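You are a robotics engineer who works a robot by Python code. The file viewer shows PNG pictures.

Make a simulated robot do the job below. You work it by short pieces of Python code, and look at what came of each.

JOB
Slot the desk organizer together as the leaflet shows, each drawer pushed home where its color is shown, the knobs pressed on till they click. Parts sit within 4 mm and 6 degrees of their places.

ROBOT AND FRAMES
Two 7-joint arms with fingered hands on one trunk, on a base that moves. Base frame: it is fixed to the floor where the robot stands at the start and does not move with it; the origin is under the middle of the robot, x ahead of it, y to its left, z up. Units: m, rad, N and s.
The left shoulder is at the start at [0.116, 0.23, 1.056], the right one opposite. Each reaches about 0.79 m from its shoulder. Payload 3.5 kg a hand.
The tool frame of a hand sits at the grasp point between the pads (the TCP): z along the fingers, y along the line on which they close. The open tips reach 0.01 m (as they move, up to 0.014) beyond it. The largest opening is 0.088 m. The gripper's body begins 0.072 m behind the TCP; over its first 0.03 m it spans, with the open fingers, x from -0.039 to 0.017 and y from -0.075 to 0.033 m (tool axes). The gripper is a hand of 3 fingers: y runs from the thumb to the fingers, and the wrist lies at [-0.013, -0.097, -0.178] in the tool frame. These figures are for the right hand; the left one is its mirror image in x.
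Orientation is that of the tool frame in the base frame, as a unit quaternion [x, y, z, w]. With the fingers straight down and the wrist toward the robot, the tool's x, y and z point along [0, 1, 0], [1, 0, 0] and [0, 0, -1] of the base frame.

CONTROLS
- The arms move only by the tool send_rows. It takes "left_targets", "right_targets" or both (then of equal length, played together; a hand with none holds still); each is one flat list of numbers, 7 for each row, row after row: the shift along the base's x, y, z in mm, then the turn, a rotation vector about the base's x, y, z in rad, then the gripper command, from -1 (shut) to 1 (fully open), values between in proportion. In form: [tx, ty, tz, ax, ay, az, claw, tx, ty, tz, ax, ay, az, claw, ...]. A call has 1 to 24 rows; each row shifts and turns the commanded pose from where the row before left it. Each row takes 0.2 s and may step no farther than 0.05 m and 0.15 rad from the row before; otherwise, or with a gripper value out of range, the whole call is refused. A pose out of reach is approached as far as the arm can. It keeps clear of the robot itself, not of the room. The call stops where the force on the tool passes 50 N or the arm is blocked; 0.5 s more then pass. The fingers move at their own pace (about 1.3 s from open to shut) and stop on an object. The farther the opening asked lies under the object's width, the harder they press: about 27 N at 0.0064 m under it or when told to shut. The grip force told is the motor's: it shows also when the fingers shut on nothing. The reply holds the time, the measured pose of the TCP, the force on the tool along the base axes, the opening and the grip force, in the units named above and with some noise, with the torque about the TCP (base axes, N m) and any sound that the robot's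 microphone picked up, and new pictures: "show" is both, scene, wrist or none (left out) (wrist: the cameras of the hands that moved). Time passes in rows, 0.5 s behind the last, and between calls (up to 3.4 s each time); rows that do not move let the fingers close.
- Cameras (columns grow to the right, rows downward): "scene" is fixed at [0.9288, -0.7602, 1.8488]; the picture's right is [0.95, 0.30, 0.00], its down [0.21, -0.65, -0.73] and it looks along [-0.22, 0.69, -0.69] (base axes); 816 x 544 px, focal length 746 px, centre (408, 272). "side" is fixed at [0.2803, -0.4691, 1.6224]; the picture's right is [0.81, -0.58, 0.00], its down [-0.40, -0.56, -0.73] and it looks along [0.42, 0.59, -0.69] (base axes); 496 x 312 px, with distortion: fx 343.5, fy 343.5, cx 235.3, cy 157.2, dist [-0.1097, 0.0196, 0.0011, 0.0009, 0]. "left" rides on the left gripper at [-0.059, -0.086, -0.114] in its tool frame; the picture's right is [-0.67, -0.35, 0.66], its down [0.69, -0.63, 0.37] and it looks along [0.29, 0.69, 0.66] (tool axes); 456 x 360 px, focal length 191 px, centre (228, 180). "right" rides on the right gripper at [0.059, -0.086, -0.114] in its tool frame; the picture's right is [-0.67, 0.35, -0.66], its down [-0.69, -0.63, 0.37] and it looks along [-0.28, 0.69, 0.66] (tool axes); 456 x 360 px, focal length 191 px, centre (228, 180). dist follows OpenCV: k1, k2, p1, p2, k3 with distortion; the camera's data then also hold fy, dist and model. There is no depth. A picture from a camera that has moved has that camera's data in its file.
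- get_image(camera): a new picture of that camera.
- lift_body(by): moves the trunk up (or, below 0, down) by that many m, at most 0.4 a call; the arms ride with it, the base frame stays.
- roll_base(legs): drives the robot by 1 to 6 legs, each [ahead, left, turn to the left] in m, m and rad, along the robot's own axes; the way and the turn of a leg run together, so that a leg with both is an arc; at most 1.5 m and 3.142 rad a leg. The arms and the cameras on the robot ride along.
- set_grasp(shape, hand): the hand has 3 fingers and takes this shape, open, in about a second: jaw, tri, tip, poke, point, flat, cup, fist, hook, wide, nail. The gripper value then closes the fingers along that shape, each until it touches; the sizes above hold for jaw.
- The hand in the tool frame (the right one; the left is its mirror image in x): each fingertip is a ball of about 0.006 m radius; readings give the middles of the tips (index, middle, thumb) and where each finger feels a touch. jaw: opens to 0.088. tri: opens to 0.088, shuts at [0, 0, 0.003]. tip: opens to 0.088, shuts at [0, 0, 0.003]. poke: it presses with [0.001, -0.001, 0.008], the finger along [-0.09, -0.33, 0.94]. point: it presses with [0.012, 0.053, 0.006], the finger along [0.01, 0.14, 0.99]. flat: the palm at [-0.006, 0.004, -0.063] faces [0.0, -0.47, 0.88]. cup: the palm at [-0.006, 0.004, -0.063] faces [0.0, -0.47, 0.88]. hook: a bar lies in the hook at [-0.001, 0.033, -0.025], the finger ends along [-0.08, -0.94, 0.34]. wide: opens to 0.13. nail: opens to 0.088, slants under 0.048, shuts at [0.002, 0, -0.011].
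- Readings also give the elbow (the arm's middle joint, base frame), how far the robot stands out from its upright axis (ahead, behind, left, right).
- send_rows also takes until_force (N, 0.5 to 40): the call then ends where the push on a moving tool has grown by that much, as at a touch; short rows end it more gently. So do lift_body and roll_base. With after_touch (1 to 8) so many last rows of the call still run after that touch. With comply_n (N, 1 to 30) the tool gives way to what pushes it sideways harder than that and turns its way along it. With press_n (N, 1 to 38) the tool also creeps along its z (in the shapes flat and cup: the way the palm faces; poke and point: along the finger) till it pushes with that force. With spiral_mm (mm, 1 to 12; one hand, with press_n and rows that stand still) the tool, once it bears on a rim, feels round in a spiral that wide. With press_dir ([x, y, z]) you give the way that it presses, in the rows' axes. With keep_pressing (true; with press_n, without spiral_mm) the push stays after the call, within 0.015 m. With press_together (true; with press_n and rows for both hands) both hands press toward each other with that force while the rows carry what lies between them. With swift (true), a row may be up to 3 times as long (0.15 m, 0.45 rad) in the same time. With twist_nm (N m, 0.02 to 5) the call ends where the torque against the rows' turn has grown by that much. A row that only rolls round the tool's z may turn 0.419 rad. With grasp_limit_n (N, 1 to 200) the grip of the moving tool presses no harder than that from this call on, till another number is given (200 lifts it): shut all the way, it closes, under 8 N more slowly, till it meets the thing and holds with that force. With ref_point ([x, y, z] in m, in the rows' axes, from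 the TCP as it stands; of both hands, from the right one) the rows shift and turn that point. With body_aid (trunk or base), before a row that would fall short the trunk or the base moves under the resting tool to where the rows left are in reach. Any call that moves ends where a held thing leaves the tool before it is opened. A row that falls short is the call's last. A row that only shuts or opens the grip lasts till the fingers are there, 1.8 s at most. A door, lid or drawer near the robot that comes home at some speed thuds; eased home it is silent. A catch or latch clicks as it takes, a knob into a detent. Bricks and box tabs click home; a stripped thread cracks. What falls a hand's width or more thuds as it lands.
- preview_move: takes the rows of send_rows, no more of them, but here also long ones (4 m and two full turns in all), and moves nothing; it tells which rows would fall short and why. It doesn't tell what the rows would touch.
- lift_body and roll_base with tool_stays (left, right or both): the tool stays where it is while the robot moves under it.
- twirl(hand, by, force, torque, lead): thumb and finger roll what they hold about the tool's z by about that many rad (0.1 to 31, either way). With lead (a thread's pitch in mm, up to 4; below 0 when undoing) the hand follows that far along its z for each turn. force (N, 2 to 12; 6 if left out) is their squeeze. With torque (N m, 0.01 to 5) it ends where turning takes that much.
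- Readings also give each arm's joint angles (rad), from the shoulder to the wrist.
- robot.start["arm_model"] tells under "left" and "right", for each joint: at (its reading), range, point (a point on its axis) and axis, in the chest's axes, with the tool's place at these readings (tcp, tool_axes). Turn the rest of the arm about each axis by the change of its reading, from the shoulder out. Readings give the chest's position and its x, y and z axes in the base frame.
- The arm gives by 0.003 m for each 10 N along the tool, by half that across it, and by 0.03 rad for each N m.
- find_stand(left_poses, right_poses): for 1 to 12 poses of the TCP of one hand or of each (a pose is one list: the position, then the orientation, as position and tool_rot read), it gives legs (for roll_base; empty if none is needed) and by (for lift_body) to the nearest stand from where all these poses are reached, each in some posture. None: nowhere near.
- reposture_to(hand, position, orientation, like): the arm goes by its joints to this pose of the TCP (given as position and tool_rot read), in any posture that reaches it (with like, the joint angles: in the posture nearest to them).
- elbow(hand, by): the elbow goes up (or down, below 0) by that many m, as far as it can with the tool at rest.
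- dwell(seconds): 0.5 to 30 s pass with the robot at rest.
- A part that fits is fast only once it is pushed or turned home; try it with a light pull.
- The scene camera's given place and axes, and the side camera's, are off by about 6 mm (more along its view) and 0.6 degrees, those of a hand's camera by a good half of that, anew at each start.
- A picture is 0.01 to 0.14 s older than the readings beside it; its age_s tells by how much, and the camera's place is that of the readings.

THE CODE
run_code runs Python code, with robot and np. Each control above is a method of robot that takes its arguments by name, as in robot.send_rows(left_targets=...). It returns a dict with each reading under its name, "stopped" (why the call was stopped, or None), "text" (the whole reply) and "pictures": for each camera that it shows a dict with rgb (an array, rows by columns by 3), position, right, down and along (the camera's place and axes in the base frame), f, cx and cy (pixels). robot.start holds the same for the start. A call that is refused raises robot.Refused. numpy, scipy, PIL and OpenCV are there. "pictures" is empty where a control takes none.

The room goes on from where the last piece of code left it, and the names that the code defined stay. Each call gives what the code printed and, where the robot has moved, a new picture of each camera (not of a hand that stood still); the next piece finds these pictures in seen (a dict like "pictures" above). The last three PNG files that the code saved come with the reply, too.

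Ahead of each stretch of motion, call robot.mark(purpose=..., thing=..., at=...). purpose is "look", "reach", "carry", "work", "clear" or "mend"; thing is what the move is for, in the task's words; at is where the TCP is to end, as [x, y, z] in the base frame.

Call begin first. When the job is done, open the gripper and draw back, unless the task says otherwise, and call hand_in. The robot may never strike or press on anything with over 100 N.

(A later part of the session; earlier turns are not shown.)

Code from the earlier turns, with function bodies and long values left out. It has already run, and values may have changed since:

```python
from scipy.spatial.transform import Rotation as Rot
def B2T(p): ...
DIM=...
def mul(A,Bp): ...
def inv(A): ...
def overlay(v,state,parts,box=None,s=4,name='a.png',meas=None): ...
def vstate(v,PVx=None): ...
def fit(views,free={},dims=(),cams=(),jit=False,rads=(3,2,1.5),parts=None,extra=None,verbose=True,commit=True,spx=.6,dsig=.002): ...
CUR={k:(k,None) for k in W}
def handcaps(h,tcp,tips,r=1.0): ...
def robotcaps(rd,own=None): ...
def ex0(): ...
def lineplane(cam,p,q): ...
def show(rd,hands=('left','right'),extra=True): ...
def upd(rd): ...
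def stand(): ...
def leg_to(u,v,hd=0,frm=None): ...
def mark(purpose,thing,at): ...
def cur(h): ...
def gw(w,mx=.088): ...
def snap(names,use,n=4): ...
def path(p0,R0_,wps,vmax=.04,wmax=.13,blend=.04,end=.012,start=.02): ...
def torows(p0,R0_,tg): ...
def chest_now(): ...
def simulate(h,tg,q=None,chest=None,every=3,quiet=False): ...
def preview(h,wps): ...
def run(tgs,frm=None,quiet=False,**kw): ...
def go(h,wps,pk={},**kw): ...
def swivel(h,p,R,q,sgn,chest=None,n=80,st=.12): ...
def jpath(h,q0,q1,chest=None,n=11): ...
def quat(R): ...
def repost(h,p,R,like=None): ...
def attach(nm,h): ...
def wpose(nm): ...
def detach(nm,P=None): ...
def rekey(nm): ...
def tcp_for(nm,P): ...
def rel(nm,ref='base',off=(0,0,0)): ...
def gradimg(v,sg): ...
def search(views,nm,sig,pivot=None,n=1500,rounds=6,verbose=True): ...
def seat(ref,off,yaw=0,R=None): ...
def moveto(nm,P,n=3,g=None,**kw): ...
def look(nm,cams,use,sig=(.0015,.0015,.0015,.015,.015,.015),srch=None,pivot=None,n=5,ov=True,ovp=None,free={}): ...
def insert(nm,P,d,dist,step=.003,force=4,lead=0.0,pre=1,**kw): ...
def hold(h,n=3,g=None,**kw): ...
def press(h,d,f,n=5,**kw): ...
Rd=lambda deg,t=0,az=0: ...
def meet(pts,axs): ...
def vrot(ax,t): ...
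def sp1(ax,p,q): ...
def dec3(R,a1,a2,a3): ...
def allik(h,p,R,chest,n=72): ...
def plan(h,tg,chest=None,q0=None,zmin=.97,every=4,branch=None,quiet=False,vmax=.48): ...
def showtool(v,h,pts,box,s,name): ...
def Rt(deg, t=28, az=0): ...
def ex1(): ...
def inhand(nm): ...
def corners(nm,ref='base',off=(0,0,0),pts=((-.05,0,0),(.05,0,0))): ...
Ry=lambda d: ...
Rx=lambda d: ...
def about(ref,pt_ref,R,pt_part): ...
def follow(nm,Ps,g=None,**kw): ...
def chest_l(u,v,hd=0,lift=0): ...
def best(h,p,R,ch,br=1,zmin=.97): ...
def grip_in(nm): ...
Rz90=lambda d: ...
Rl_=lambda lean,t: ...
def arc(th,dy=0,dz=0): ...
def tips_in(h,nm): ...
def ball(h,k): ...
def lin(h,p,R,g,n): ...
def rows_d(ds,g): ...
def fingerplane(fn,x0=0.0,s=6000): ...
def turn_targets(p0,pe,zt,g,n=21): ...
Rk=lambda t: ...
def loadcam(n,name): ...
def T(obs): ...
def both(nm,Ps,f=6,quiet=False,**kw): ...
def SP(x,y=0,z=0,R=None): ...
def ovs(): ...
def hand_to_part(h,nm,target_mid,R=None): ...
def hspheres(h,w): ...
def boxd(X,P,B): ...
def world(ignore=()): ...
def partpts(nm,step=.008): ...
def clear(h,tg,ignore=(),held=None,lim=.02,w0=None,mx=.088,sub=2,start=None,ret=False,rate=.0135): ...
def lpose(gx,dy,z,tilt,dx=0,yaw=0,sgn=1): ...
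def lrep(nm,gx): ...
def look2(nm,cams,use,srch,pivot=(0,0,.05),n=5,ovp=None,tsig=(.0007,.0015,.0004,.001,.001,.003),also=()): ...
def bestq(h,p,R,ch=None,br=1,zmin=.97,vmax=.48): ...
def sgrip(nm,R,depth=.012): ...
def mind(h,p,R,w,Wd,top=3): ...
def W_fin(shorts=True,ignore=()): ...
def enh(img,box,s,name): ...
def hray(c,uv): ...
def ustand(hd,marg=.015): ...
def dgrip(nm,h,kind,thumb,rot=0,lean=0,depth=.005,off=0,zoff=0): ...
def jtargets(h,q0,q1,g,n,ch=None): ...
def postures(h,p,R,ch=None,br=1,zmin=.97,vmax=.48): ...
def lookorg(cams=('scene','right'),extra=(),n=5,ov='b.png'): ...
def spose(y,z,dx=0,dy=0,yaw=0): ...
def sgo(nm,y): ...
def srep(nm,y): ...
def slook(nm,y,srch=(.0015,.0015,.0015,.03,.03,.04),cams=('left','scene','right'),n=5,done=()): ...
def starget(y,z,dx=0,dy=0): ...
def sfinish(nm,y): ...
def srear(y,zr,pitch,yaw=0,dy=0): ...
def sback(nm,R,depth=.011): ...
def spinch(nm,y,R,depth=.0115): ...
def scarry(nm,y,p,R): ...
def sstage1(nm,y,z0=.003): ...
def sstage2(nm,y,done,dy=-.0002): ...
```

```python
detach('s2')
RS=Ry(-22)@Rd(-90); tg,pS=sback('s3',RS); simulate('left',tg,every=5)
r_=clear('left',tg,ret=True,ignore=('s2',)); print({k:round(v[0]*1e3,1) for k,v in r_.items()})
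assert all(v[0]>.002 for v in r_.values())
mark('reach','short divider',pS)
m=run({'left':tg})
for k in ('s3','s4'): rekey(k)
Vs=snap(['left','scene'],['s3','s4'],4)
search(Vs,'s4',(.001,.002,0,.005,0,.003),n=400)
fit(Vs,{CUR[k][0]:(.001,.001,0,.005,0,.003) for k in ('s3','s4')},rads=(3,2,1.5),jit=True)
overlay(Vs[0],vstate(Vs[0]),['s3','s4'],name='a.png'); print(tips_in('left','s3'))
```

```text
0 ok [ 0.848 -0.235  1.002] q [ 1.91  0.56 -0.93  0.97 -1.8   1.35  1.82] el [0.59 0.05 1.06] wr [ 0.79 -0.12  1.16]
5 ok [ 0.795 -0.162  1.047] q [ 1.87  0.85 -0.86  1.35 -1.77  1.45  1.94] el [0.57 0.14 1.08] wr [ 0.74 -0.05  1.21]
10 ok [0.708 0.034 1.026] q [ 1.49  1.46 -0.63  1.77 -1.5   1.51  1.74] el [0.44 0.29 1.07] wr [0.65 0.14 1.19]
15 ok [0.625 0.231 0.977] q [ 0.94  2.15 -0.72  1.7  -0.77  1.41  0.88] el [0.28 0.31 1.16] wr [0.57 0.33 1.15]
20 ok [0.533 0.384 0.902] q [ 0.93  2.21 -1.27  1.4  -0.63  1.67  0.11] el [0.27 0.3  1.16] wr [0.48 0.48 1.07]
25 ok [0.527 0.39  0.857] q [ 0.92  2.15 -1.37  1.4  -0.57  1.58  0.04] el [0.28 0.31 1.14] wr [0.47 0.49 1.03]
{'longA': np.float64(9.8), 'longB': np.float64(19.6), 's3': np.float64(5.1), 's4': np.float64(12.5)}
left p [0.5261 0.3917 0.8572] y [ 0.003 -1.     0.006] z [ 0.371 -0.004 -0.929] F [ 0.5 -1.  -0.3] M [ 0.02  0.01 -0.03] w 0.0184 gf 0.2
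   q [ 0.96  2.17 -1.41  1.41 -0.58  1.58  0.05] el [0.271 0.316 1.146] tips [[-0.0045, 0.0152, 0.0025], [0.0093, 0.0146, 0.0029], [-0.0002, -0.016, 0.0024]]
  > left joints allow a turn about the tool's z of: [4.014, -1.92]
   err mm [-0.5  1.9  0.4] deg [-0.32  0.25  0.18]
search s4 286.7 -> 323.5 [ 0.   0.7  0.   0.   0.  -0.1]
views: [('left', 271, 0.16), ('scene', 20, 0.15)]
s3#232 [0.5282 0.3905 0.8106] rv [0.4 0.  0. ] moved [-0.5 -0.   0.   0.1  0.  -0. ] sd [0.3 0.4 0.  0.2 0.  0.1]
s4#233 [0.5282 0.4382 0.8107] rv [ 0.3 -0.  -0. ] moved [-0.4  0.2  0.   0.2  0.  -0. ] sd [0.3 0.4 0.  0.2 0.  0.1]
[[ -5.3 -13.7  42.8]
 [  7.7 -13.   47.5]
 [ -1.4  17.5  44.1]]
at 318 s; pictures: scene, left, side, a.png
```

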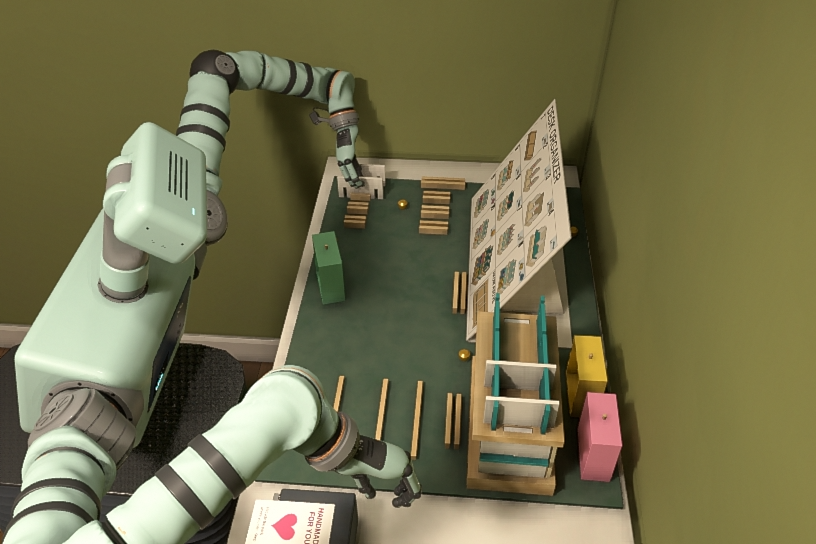

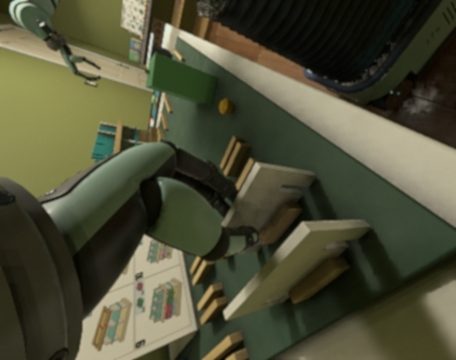

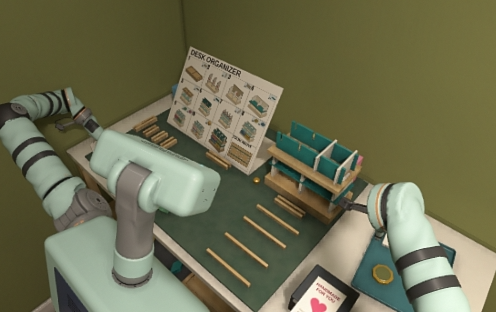

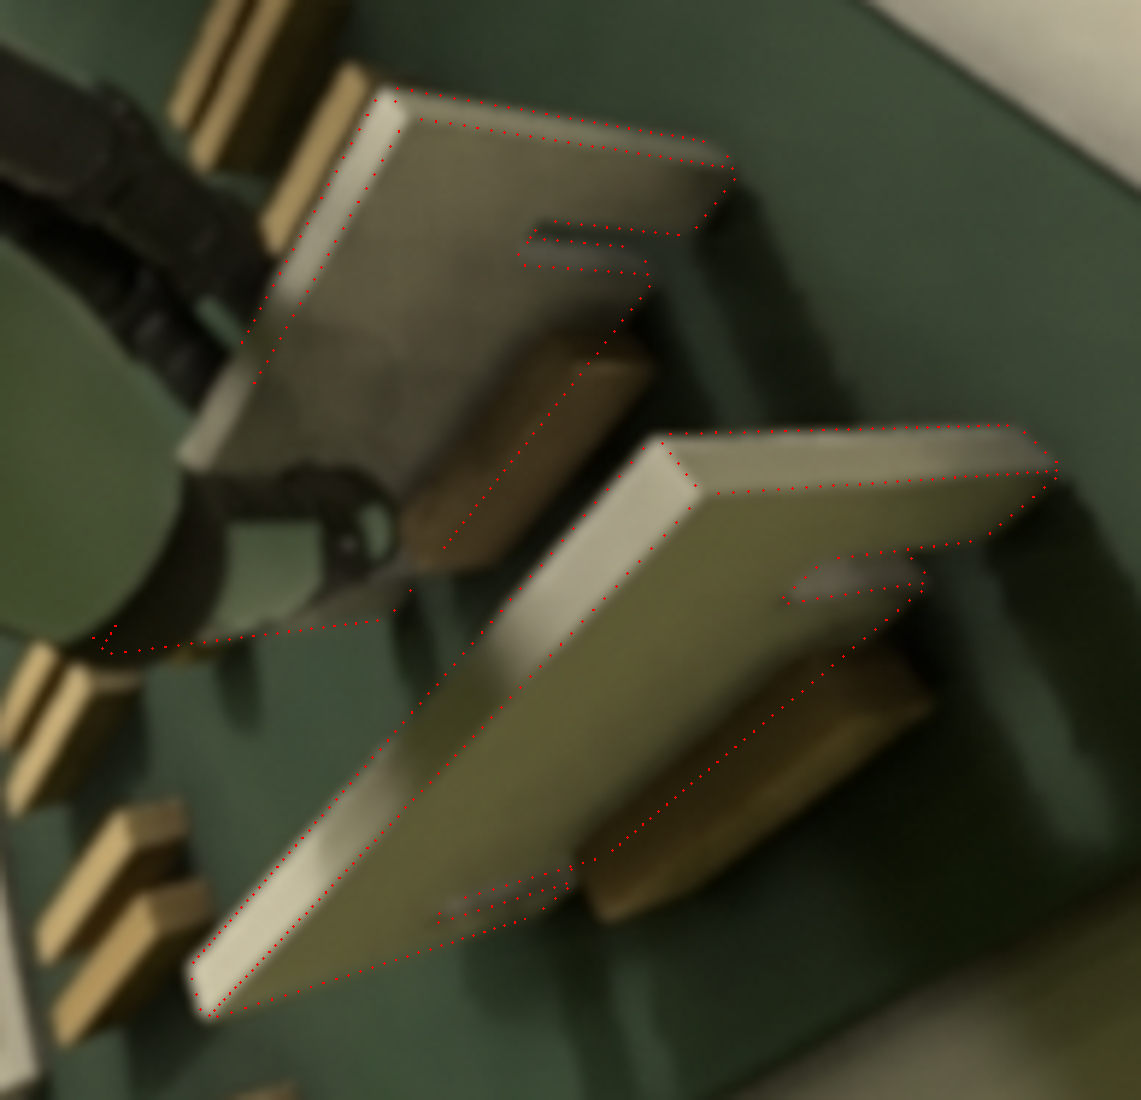

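```python
if spinch('s3',.032,RS):
    sgo('s3',.032); Vs=slook('s3',.032,done=('s1','s2'),cams=('left','scene'),srch=(.0015,.002,.0015,.04,.03,.05))
```

```text
w 0.0001 gf 10.0 [[-0.0041, 0.0034, 0.0028], [0.0087, 0.0034, 0.0049], [-0.0003, -0.0037, 0.003]] [0.3 1.2 0. ]
{'table*': np.float64(2.4), 'longA*': np.float64(5.2), 'longB*': np.float64(5.0)}
left p [ 0.8513 -0.172   1.0606] y [-0.004 -1.     0.003] z [ 0.382 -0.005 -0.924] F [ 0.  -0.9 -0.3] M [-0.01  0.    0.01] w 0.0007 gf 10.2
   q [ 2.01  0.65 -0.89  0.91 -1.9   1.61  1.71] el [0.579 0.077 1.104] tips [[-0.0056, 0.0058, 0.0035], [0.01, 0.0064, 0.0027], [0.0013, -0.0071, 0.0035]]
  > left_touch: [[-0.0051, 0.0033, 0.0031], [0.0096, 0.0024, 0.0034], [0.0007, -0.0034, 0.0027]]
  > left joints allow a turn about the tool's z of: [0.175, -1.047]
   err mm [ 0.7 -0.7 -1.8] deg [-0.04 -0.19 -0.05]
[[-0.0051, 0.0033, 0.0031], [0.0096, 0.0024, 0.0034], [0.0007, -0.0034, 0.0027]]
search s3 251.4 -> 440.4 [ 1.2  1.   0.2  0.2  2.1 -4.7]
top [ 0.852  -0.2019  0.9543]
longA in top mm [ 0.13 -0.15 -7.49] deg [ 0.03 -0.26  0.03]
longB in top mm [ 0.25  0.31 -7.47] deg [-0.01 -0.23 -0.02]
s3 in top mm [ 3.45 -1.94 59.58] deg [-1.87 -2.68  4.49]
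   at longA (du,dv,z over its top) mm [ 3.7 -4.6  2.2]
   at longB (du,dv,z over its top) mm [3.4 0.4 5.4]
at 325 s; pictures: scene, left, side, a.png, b.png
```

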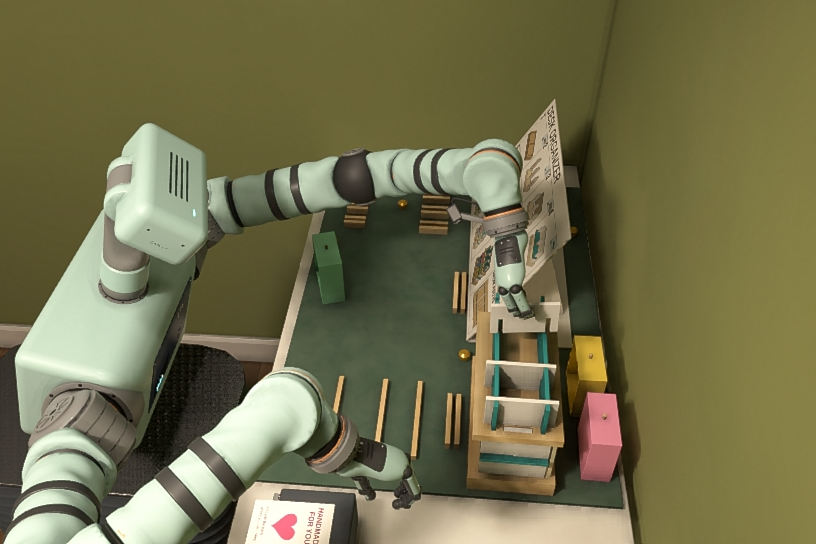

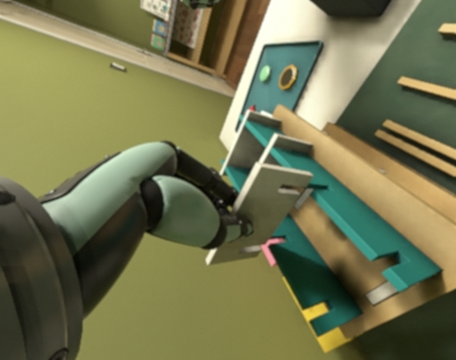

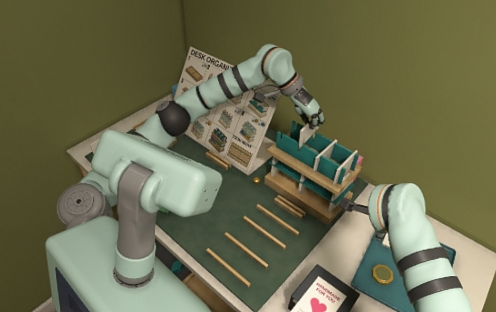

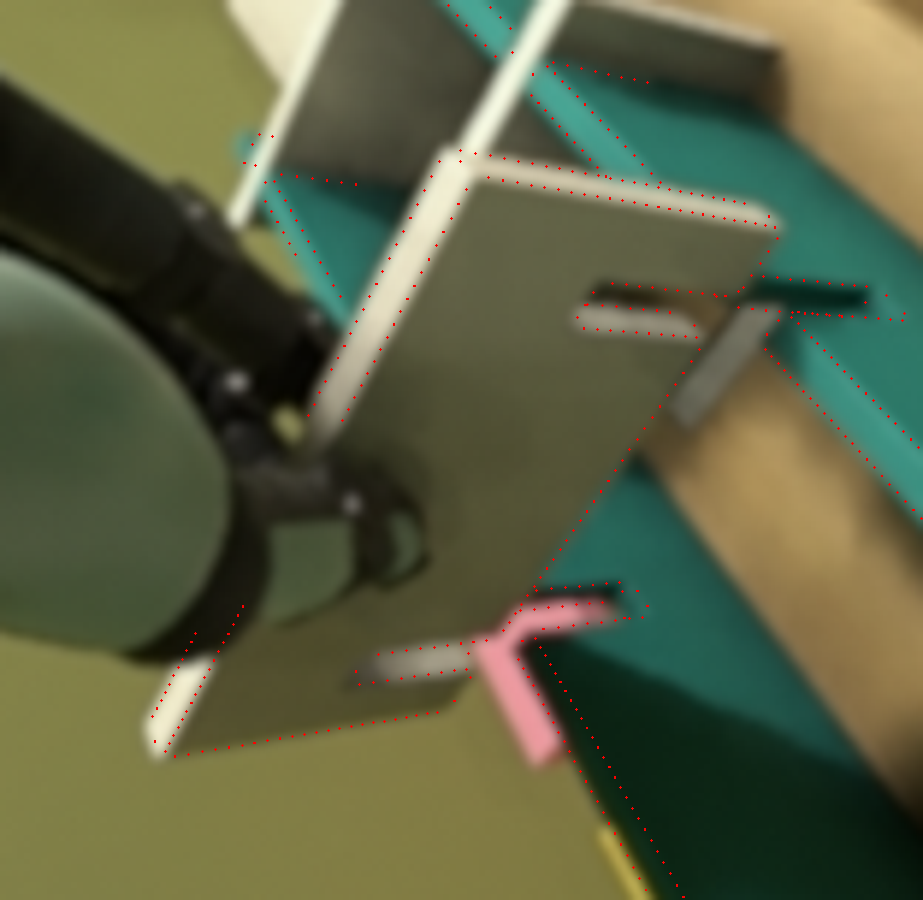

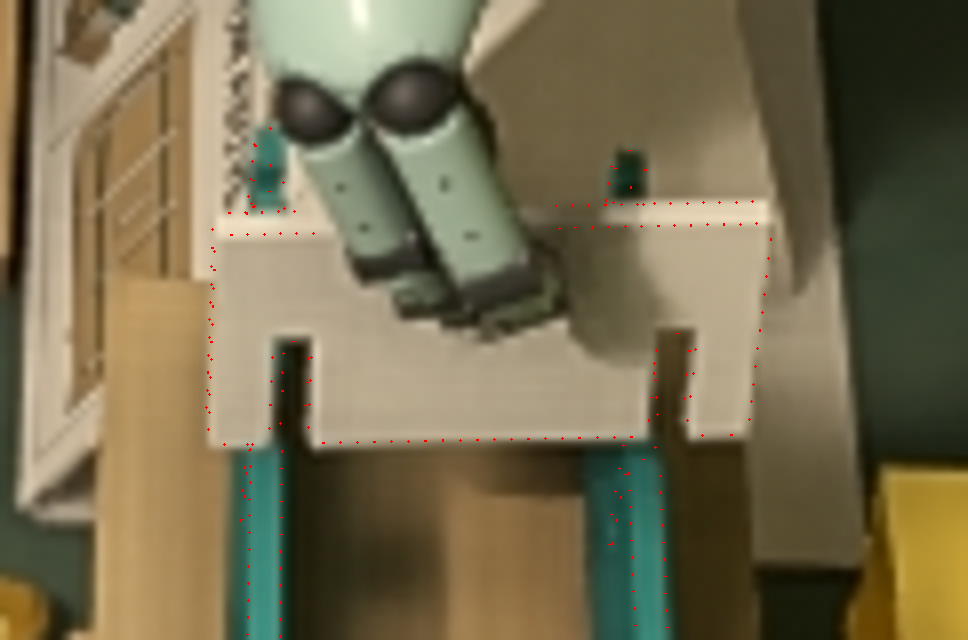

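```python
m=moveto('s3',starget(.032,.0028),n=3)
Vs=slook('s3',.032,done=('s1','s2'),cams=('left','scene'),srch=(.0008,.001,.001,.02,.02,.03))
```

```text
left p [ 0.8498 -0.173   1.0616] y [-0.08  -0.997 -0.023] z [ 0.342 -0.006 -0.94 ] F [0.9 0.  0.2] M [-0.02 -0.01 -0.01] w 0.0007 gf 10.4
   q [ 2.07  0.59 -0.93  0.74 -1.86  1.71  1.53] el [0.576 0.053 1.118] tips [[-0.0056, 0.0058, 0.0035], [0.01, 0.0064, 0.0027], [0.0013, -0.0071, 0.0035]]
  > left_touch: [[-0.0054, 0.0027, 0.0031], [0.0098, 0.0022, 0.0029], [0.0006, -0.0041, 0.0027]]
  > left joints allow a turn about the tool's z of: [0.175, -1.047]
   err mm [-0.1 -1.9  1.9] deg [-0.26 -0.09 -0.23]
search s3 388.7 -> 430.3 [-0.4 -0.9  0.6 -0.2  0.4 -0.6]
top [ 0.8518 -0.2021  0.9541]
longA in top mm [-0.16 -0.11 -7.77] deg [0.05 0.   0.04]
longB in top mm [ 0.07  0.29 -7.87] deg [-0.    0.1  -0.01]
s3 in top mm [ 0.73 -0.54 59.84] deg [-0.42 -0.15  0.08]
   at longA (du,dv,z over its top) mm [ 0.8 -0.5  4.3]
   at longB (du,dv,z over its top) mm [ 0.7 -0.9  4.6]
at 326 s; pictures: scene, left, side, a.png, b.png
```

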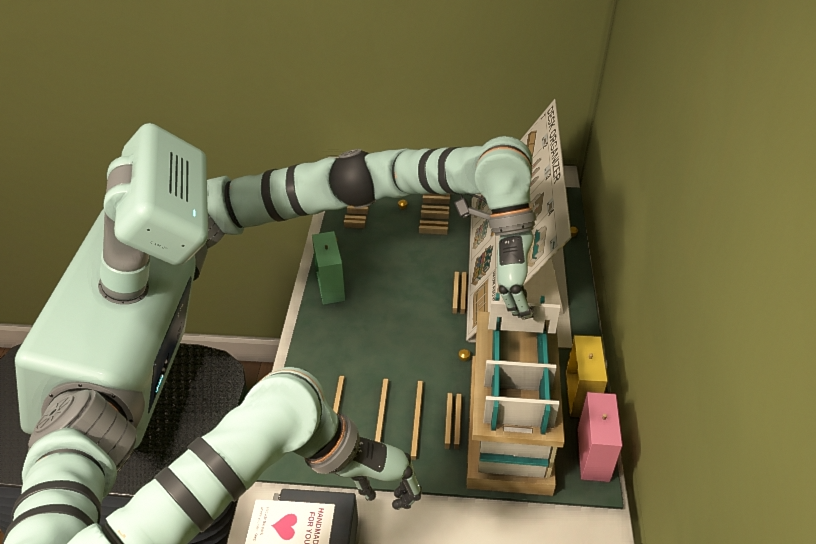

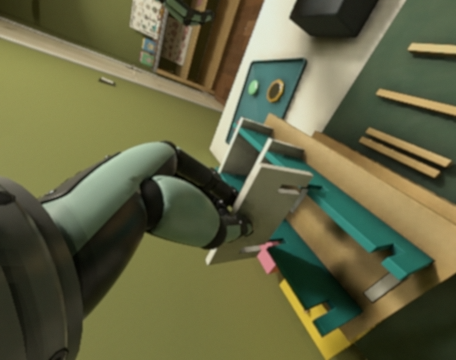

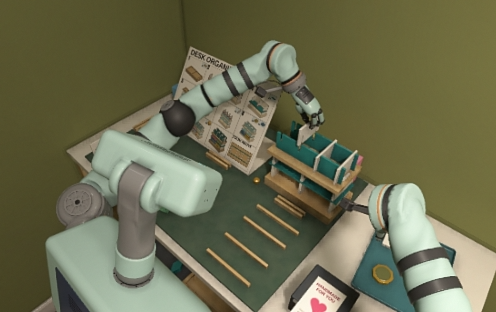

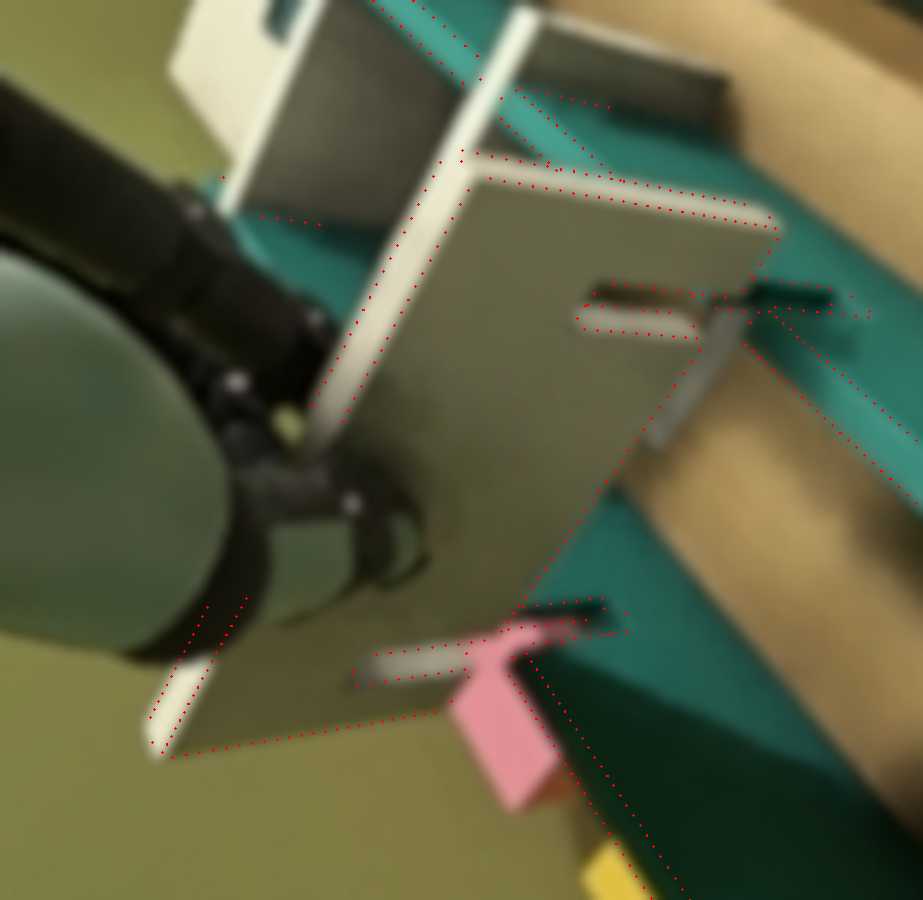

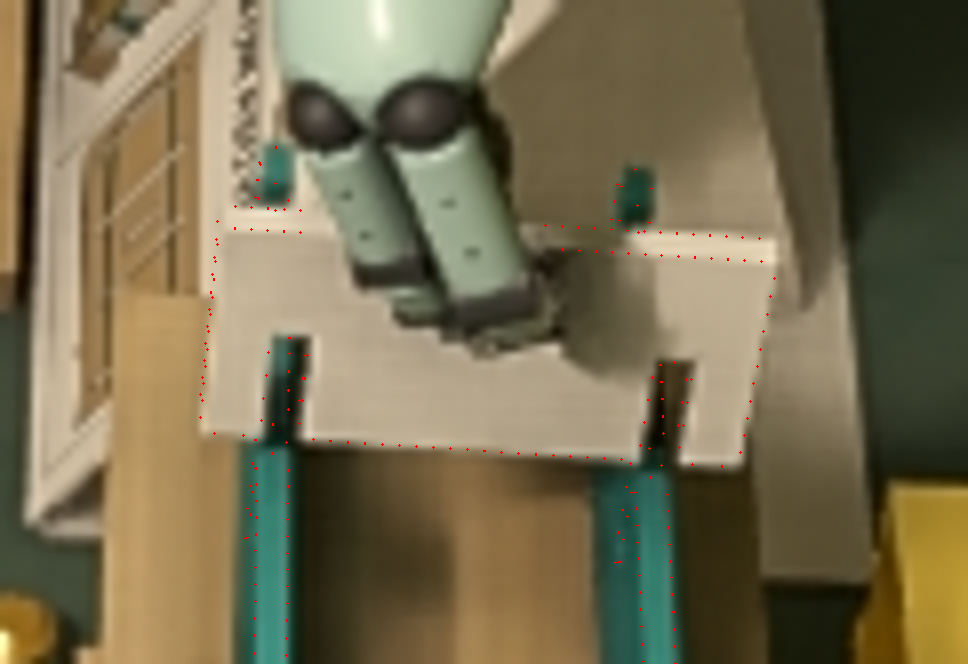

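```python
import inspect
mark('carry','short divider',cur('left')[0]-[0,0,.028])
m=sstage1('s3',.032)
Vs=slook('s3',.032,done=('s1','s2'),cams=('left','scene'))
```

```text
left p [ 0.8503 -0.172   1.0324] y [-0.07  -0.997 -0.035] z [ 0.338  0.01  -0.941] F [ 0.2 -0.2 -0.3] M [-0.02  0.02 -0.02] w 0.0007 gf 9.9
   q [ 2.    0.62 -0.92  0.85 -1.87  1.66  1.6 ] el [0.582 0.064 1.101] tips [[-0.0048, 0.0068, 0.0027], [0.01, 0.0064, 0.0027], [0.0013, -0.0071, 0.0035]]
  > left_touch: [[-0.0051, 0.0032, 0.0028], [0.0095, 0.0013, 0.0029], [0.001, -0.0029, 0.0029]]
  > left joints allow a turn about the tool's z of: [0.175, -1.047]
   err mm [ 1.2  0.8 -1.3] deg [0.37 0.14 0.3 ]
search s3 221.7 -> 340.0 [-0.4  1.3 -1.4  1.1 -1.8  2.1]
top [ 0.8517 -0.2027  0.9546]
longA in top mm [-0.15 -0.19 -7.89] deg [0.09 0.12 0.04]
longB in top mm [ 0.11  0.25 -7.83] deg [ 0.04  0.19 -0.03]
s3 in top mm [-1.05  2.37 31.45] deg [ 2.79  1.92 -1.33]
   at longA (du,dv,z over its top) mm [ -1.1   3.3 -22.7]
   at longB (du,dv,z over its top) mm [ -1.2   1.3 -25.2]
at 328 s; pictures: scene, left, side, a.png, b.png
```

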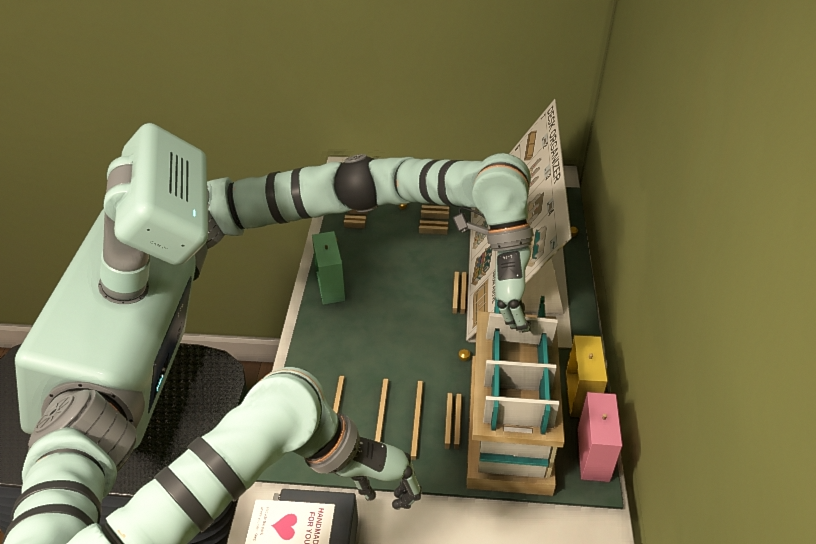

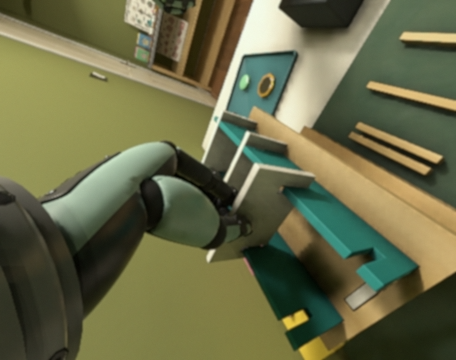

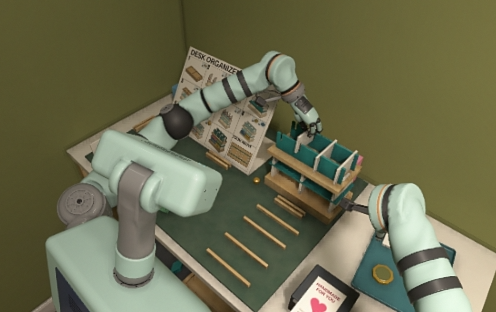

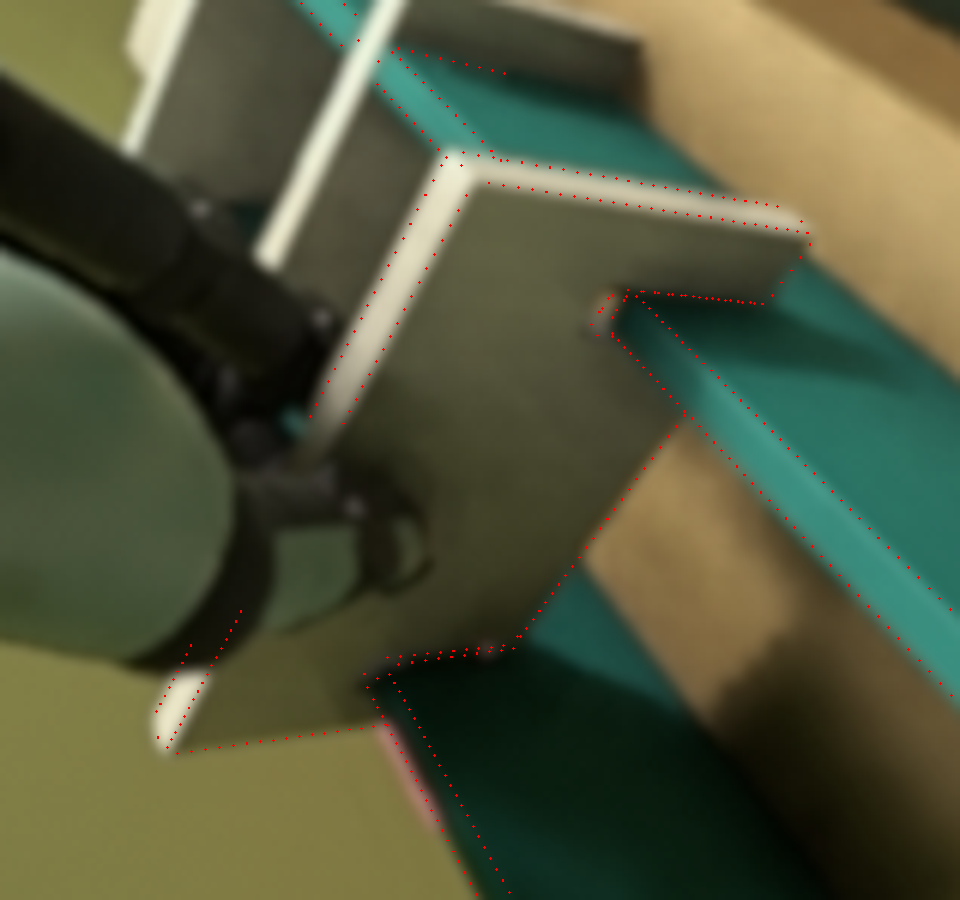

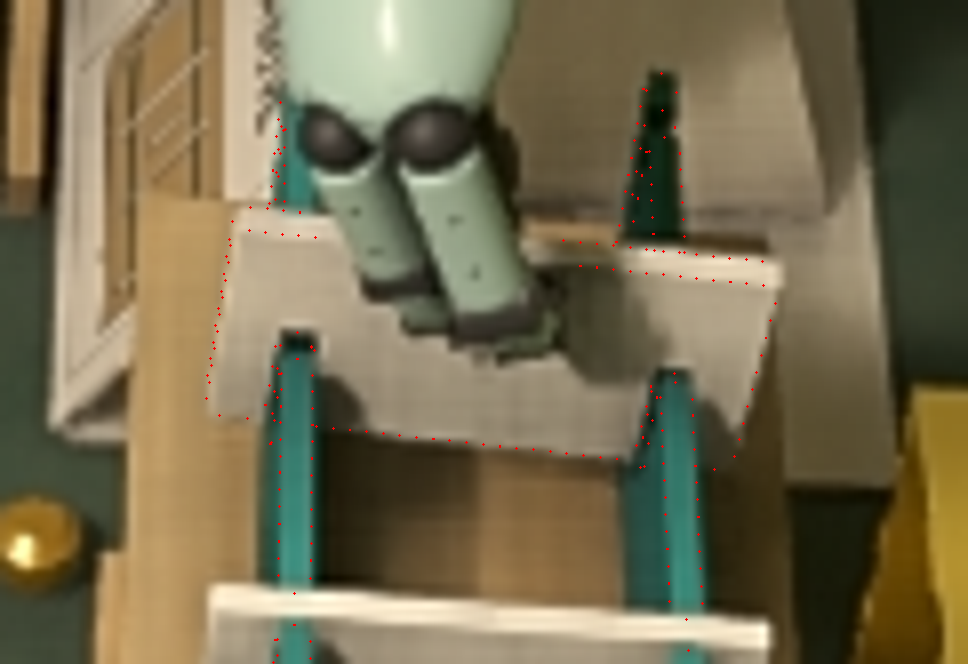

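```python
m=moveto('s3',starget(.032,-.0235,dx=-.0002,dy=-.0001),n=2)
Vs=slook('s3',.032,done=('s1','s2'),cams=('left','scene'),srch=(.001,.001,.001,.02,.02,.03))
```

```text
left p [ 0.8497 -0.1715  1.0341] y [-0.043 -0.999  0.013] z [ 0.365 -0.027 -0.931] F [ 0.1 -0.1 -0.7] M [-0.01  0.01 -0.02] w 0.0007 gf 9.6
   q [ 1.95  0.66 -0.88  0.96 -1.87  1.59  1.68] el [0.582 0.079 1.089] tips [[-0.0048, 0.0068, 0.0027], [0.01, 0.0064, 0.0027], [0.0013, -0.0071, 0.0035]]
  > left_touch: [[-0.0049, 0.0031, 0.0029], [0.0091, 0.0029, 0.0034], [0.0003, -0.0031, 0.0033]]
  > left joints allow a turn about the tool's z of: [0.349, -0.873]
   err mm [-0.1  0.6  1.2] deg [-0.02  0.28 -0.24]
search s3 335.1 -> 358.3 [ 0.6  0.6 -0.4  0.3 -0.   0. ]
top [ 0.8518 -0.2029  0.9551]
longA in top mm [ 0.02 -0.22 -7.87] deg [0.11 0.07 0.04]
longB in top mm [ 0.32  0.35 -7.71] deg [ 0.08  0.01 -0.03]
s3 in top mm [-0.48  0.7  32.71] deg [0.31 0.45 0.15]
   at longA (du,dv,z over its top) mm [ -0.7   0.8 -22.4]
   at longB (du,dv,z over its top) mm [ -0.7   0.4 -23.1]
at 329 s; pictures: scene, side, a.png, b.png
```

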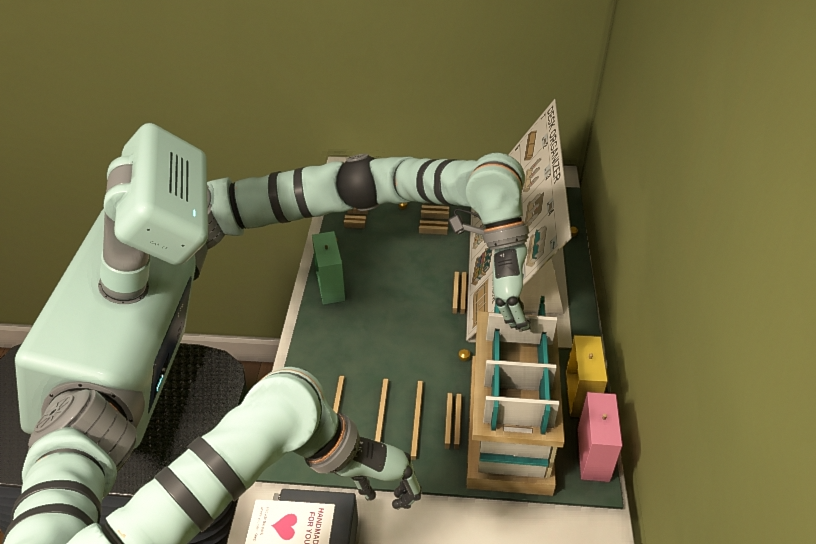

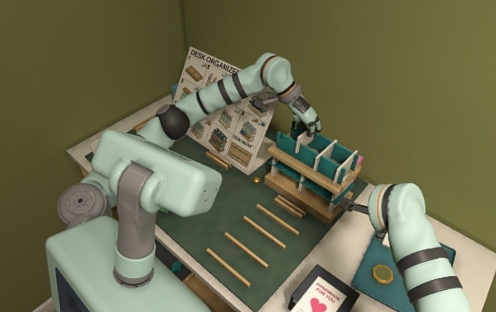

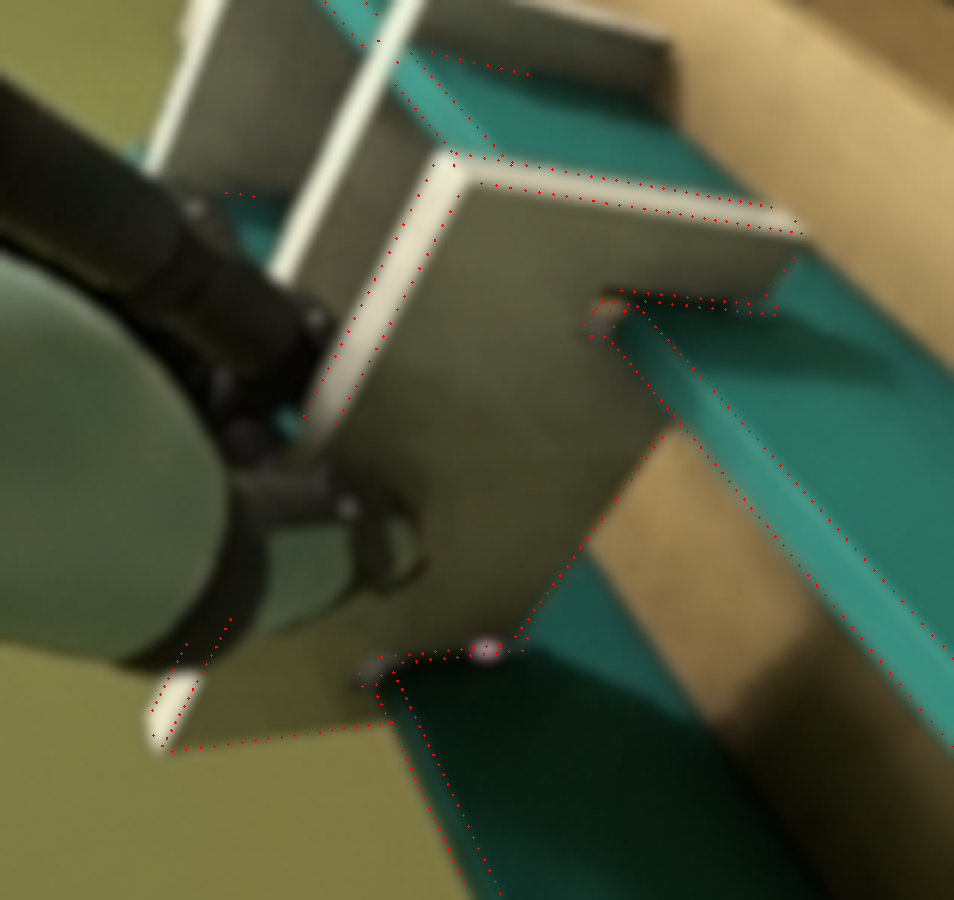

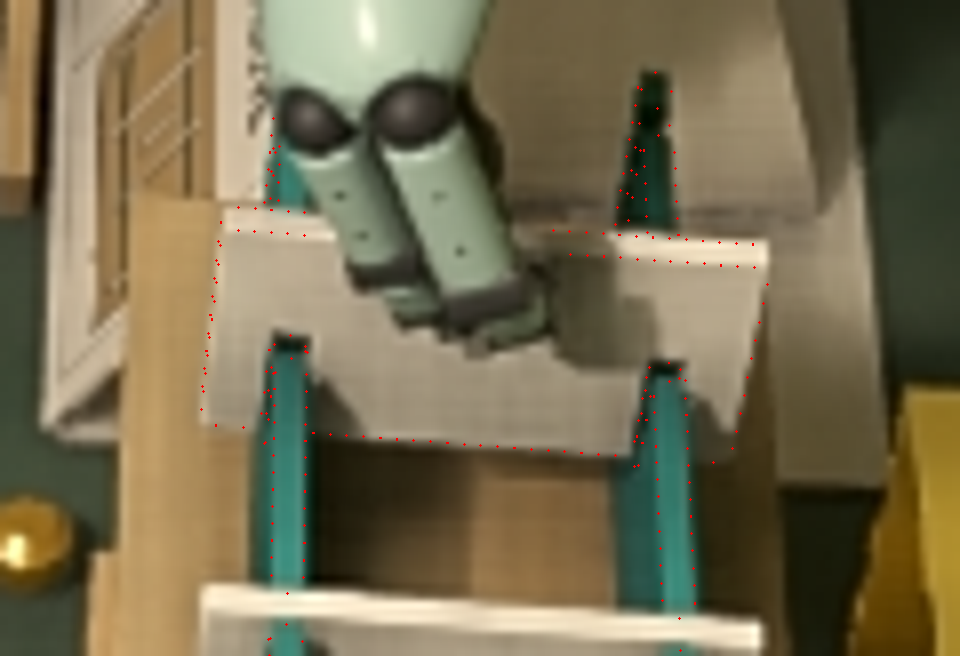

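```python
sstage2('s3',.032,('s1','s2'),dy=-.0003)
```

```text
search s3 251.3 -> 324.6 [ 0.5 -1.7  0.5 -0.1 -0.8  0.7]
top [ 0.8521 -0.2027  0.9549]
longA in top mm [ 0.04 -0.03 -7.53] deg [ 0.07 -0.13  0.11]
longB in top mm [ 0.    0.53 -7.64] deg [ 0.06 -0.44  0.04]
s3 in top mm [-0.57 -0.06 22.64] deg [ 0.08  0.9  -0.07]
   at longA (du,dv,z over its top) mm [ -0.6  -0.  -32.5]
   at longB (du,dv,z over its top) mm [ -0.2  -0.7 -33.5]
STOPPED: stopped in row 6 (left hand): the force on the tool changed by as much as was asked; the commanded pose now lies on the row's line, as far along as the tool got
left p [ 0.8492 -0.1704  1.0049] y [-0.029 -0.999  0.024] z [ 0.389 -0.033 -0.921] F [ 0.2 -0.5  0.5] M [ 0.01 -0.03 -0.04] w 0.0001 gf 10.3
   q [ 1.86  0.69 -0.86  1.09 -1.89  1.49  1.77] el [0.578 0.095 1.061] tips [[-0.0047, 0.0061, 0.0036], [0.0094, 0.0057, 0.0026], [0.0013, -0.0071, 0.0035]]
  > left_touch: [[-0.006, 0.0032, 0.0029], [0.0088, 0.0021, 0.0027], [0.0005, -0.0035, 0.0031]]
  > left joints allow a turn about the tool's z of: [0.524, -0.873]
  > stopped in row 6 (left hand): the force on the tool changed by as much as was asked; the commanded pose now lies on the row's line, as far along as the tool got
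   err mm [-0.   2.4  5.1] deg [-0.04 -0.13 -0.19]
search s3 186.9 -> 267.7 [-1.9  1.8  1.2  0.1  0.2 -1.3]
top [ 0.8516 -0.2015  0.9545]
longA in top mm [-0.11 -0.13 -7.22] deg [ 0.1  -0.05  0.15]
longB in top mm [-0.02  0.42 -7.25] deg [ 0.1   0.03 -0.02]
s3 in top mm [-0.32 -0.86  1.49] deg [-0.5  -0.28  0.98]
   at longA (du,dv,z over its top) mm [ -0.2  -1.4 -54.7]
   at longB (du,dv,z over its top) mm [ -0.2  -0.8 -54.4]
at 332 s; pictures: scene, left, side, a.png, b.png
```

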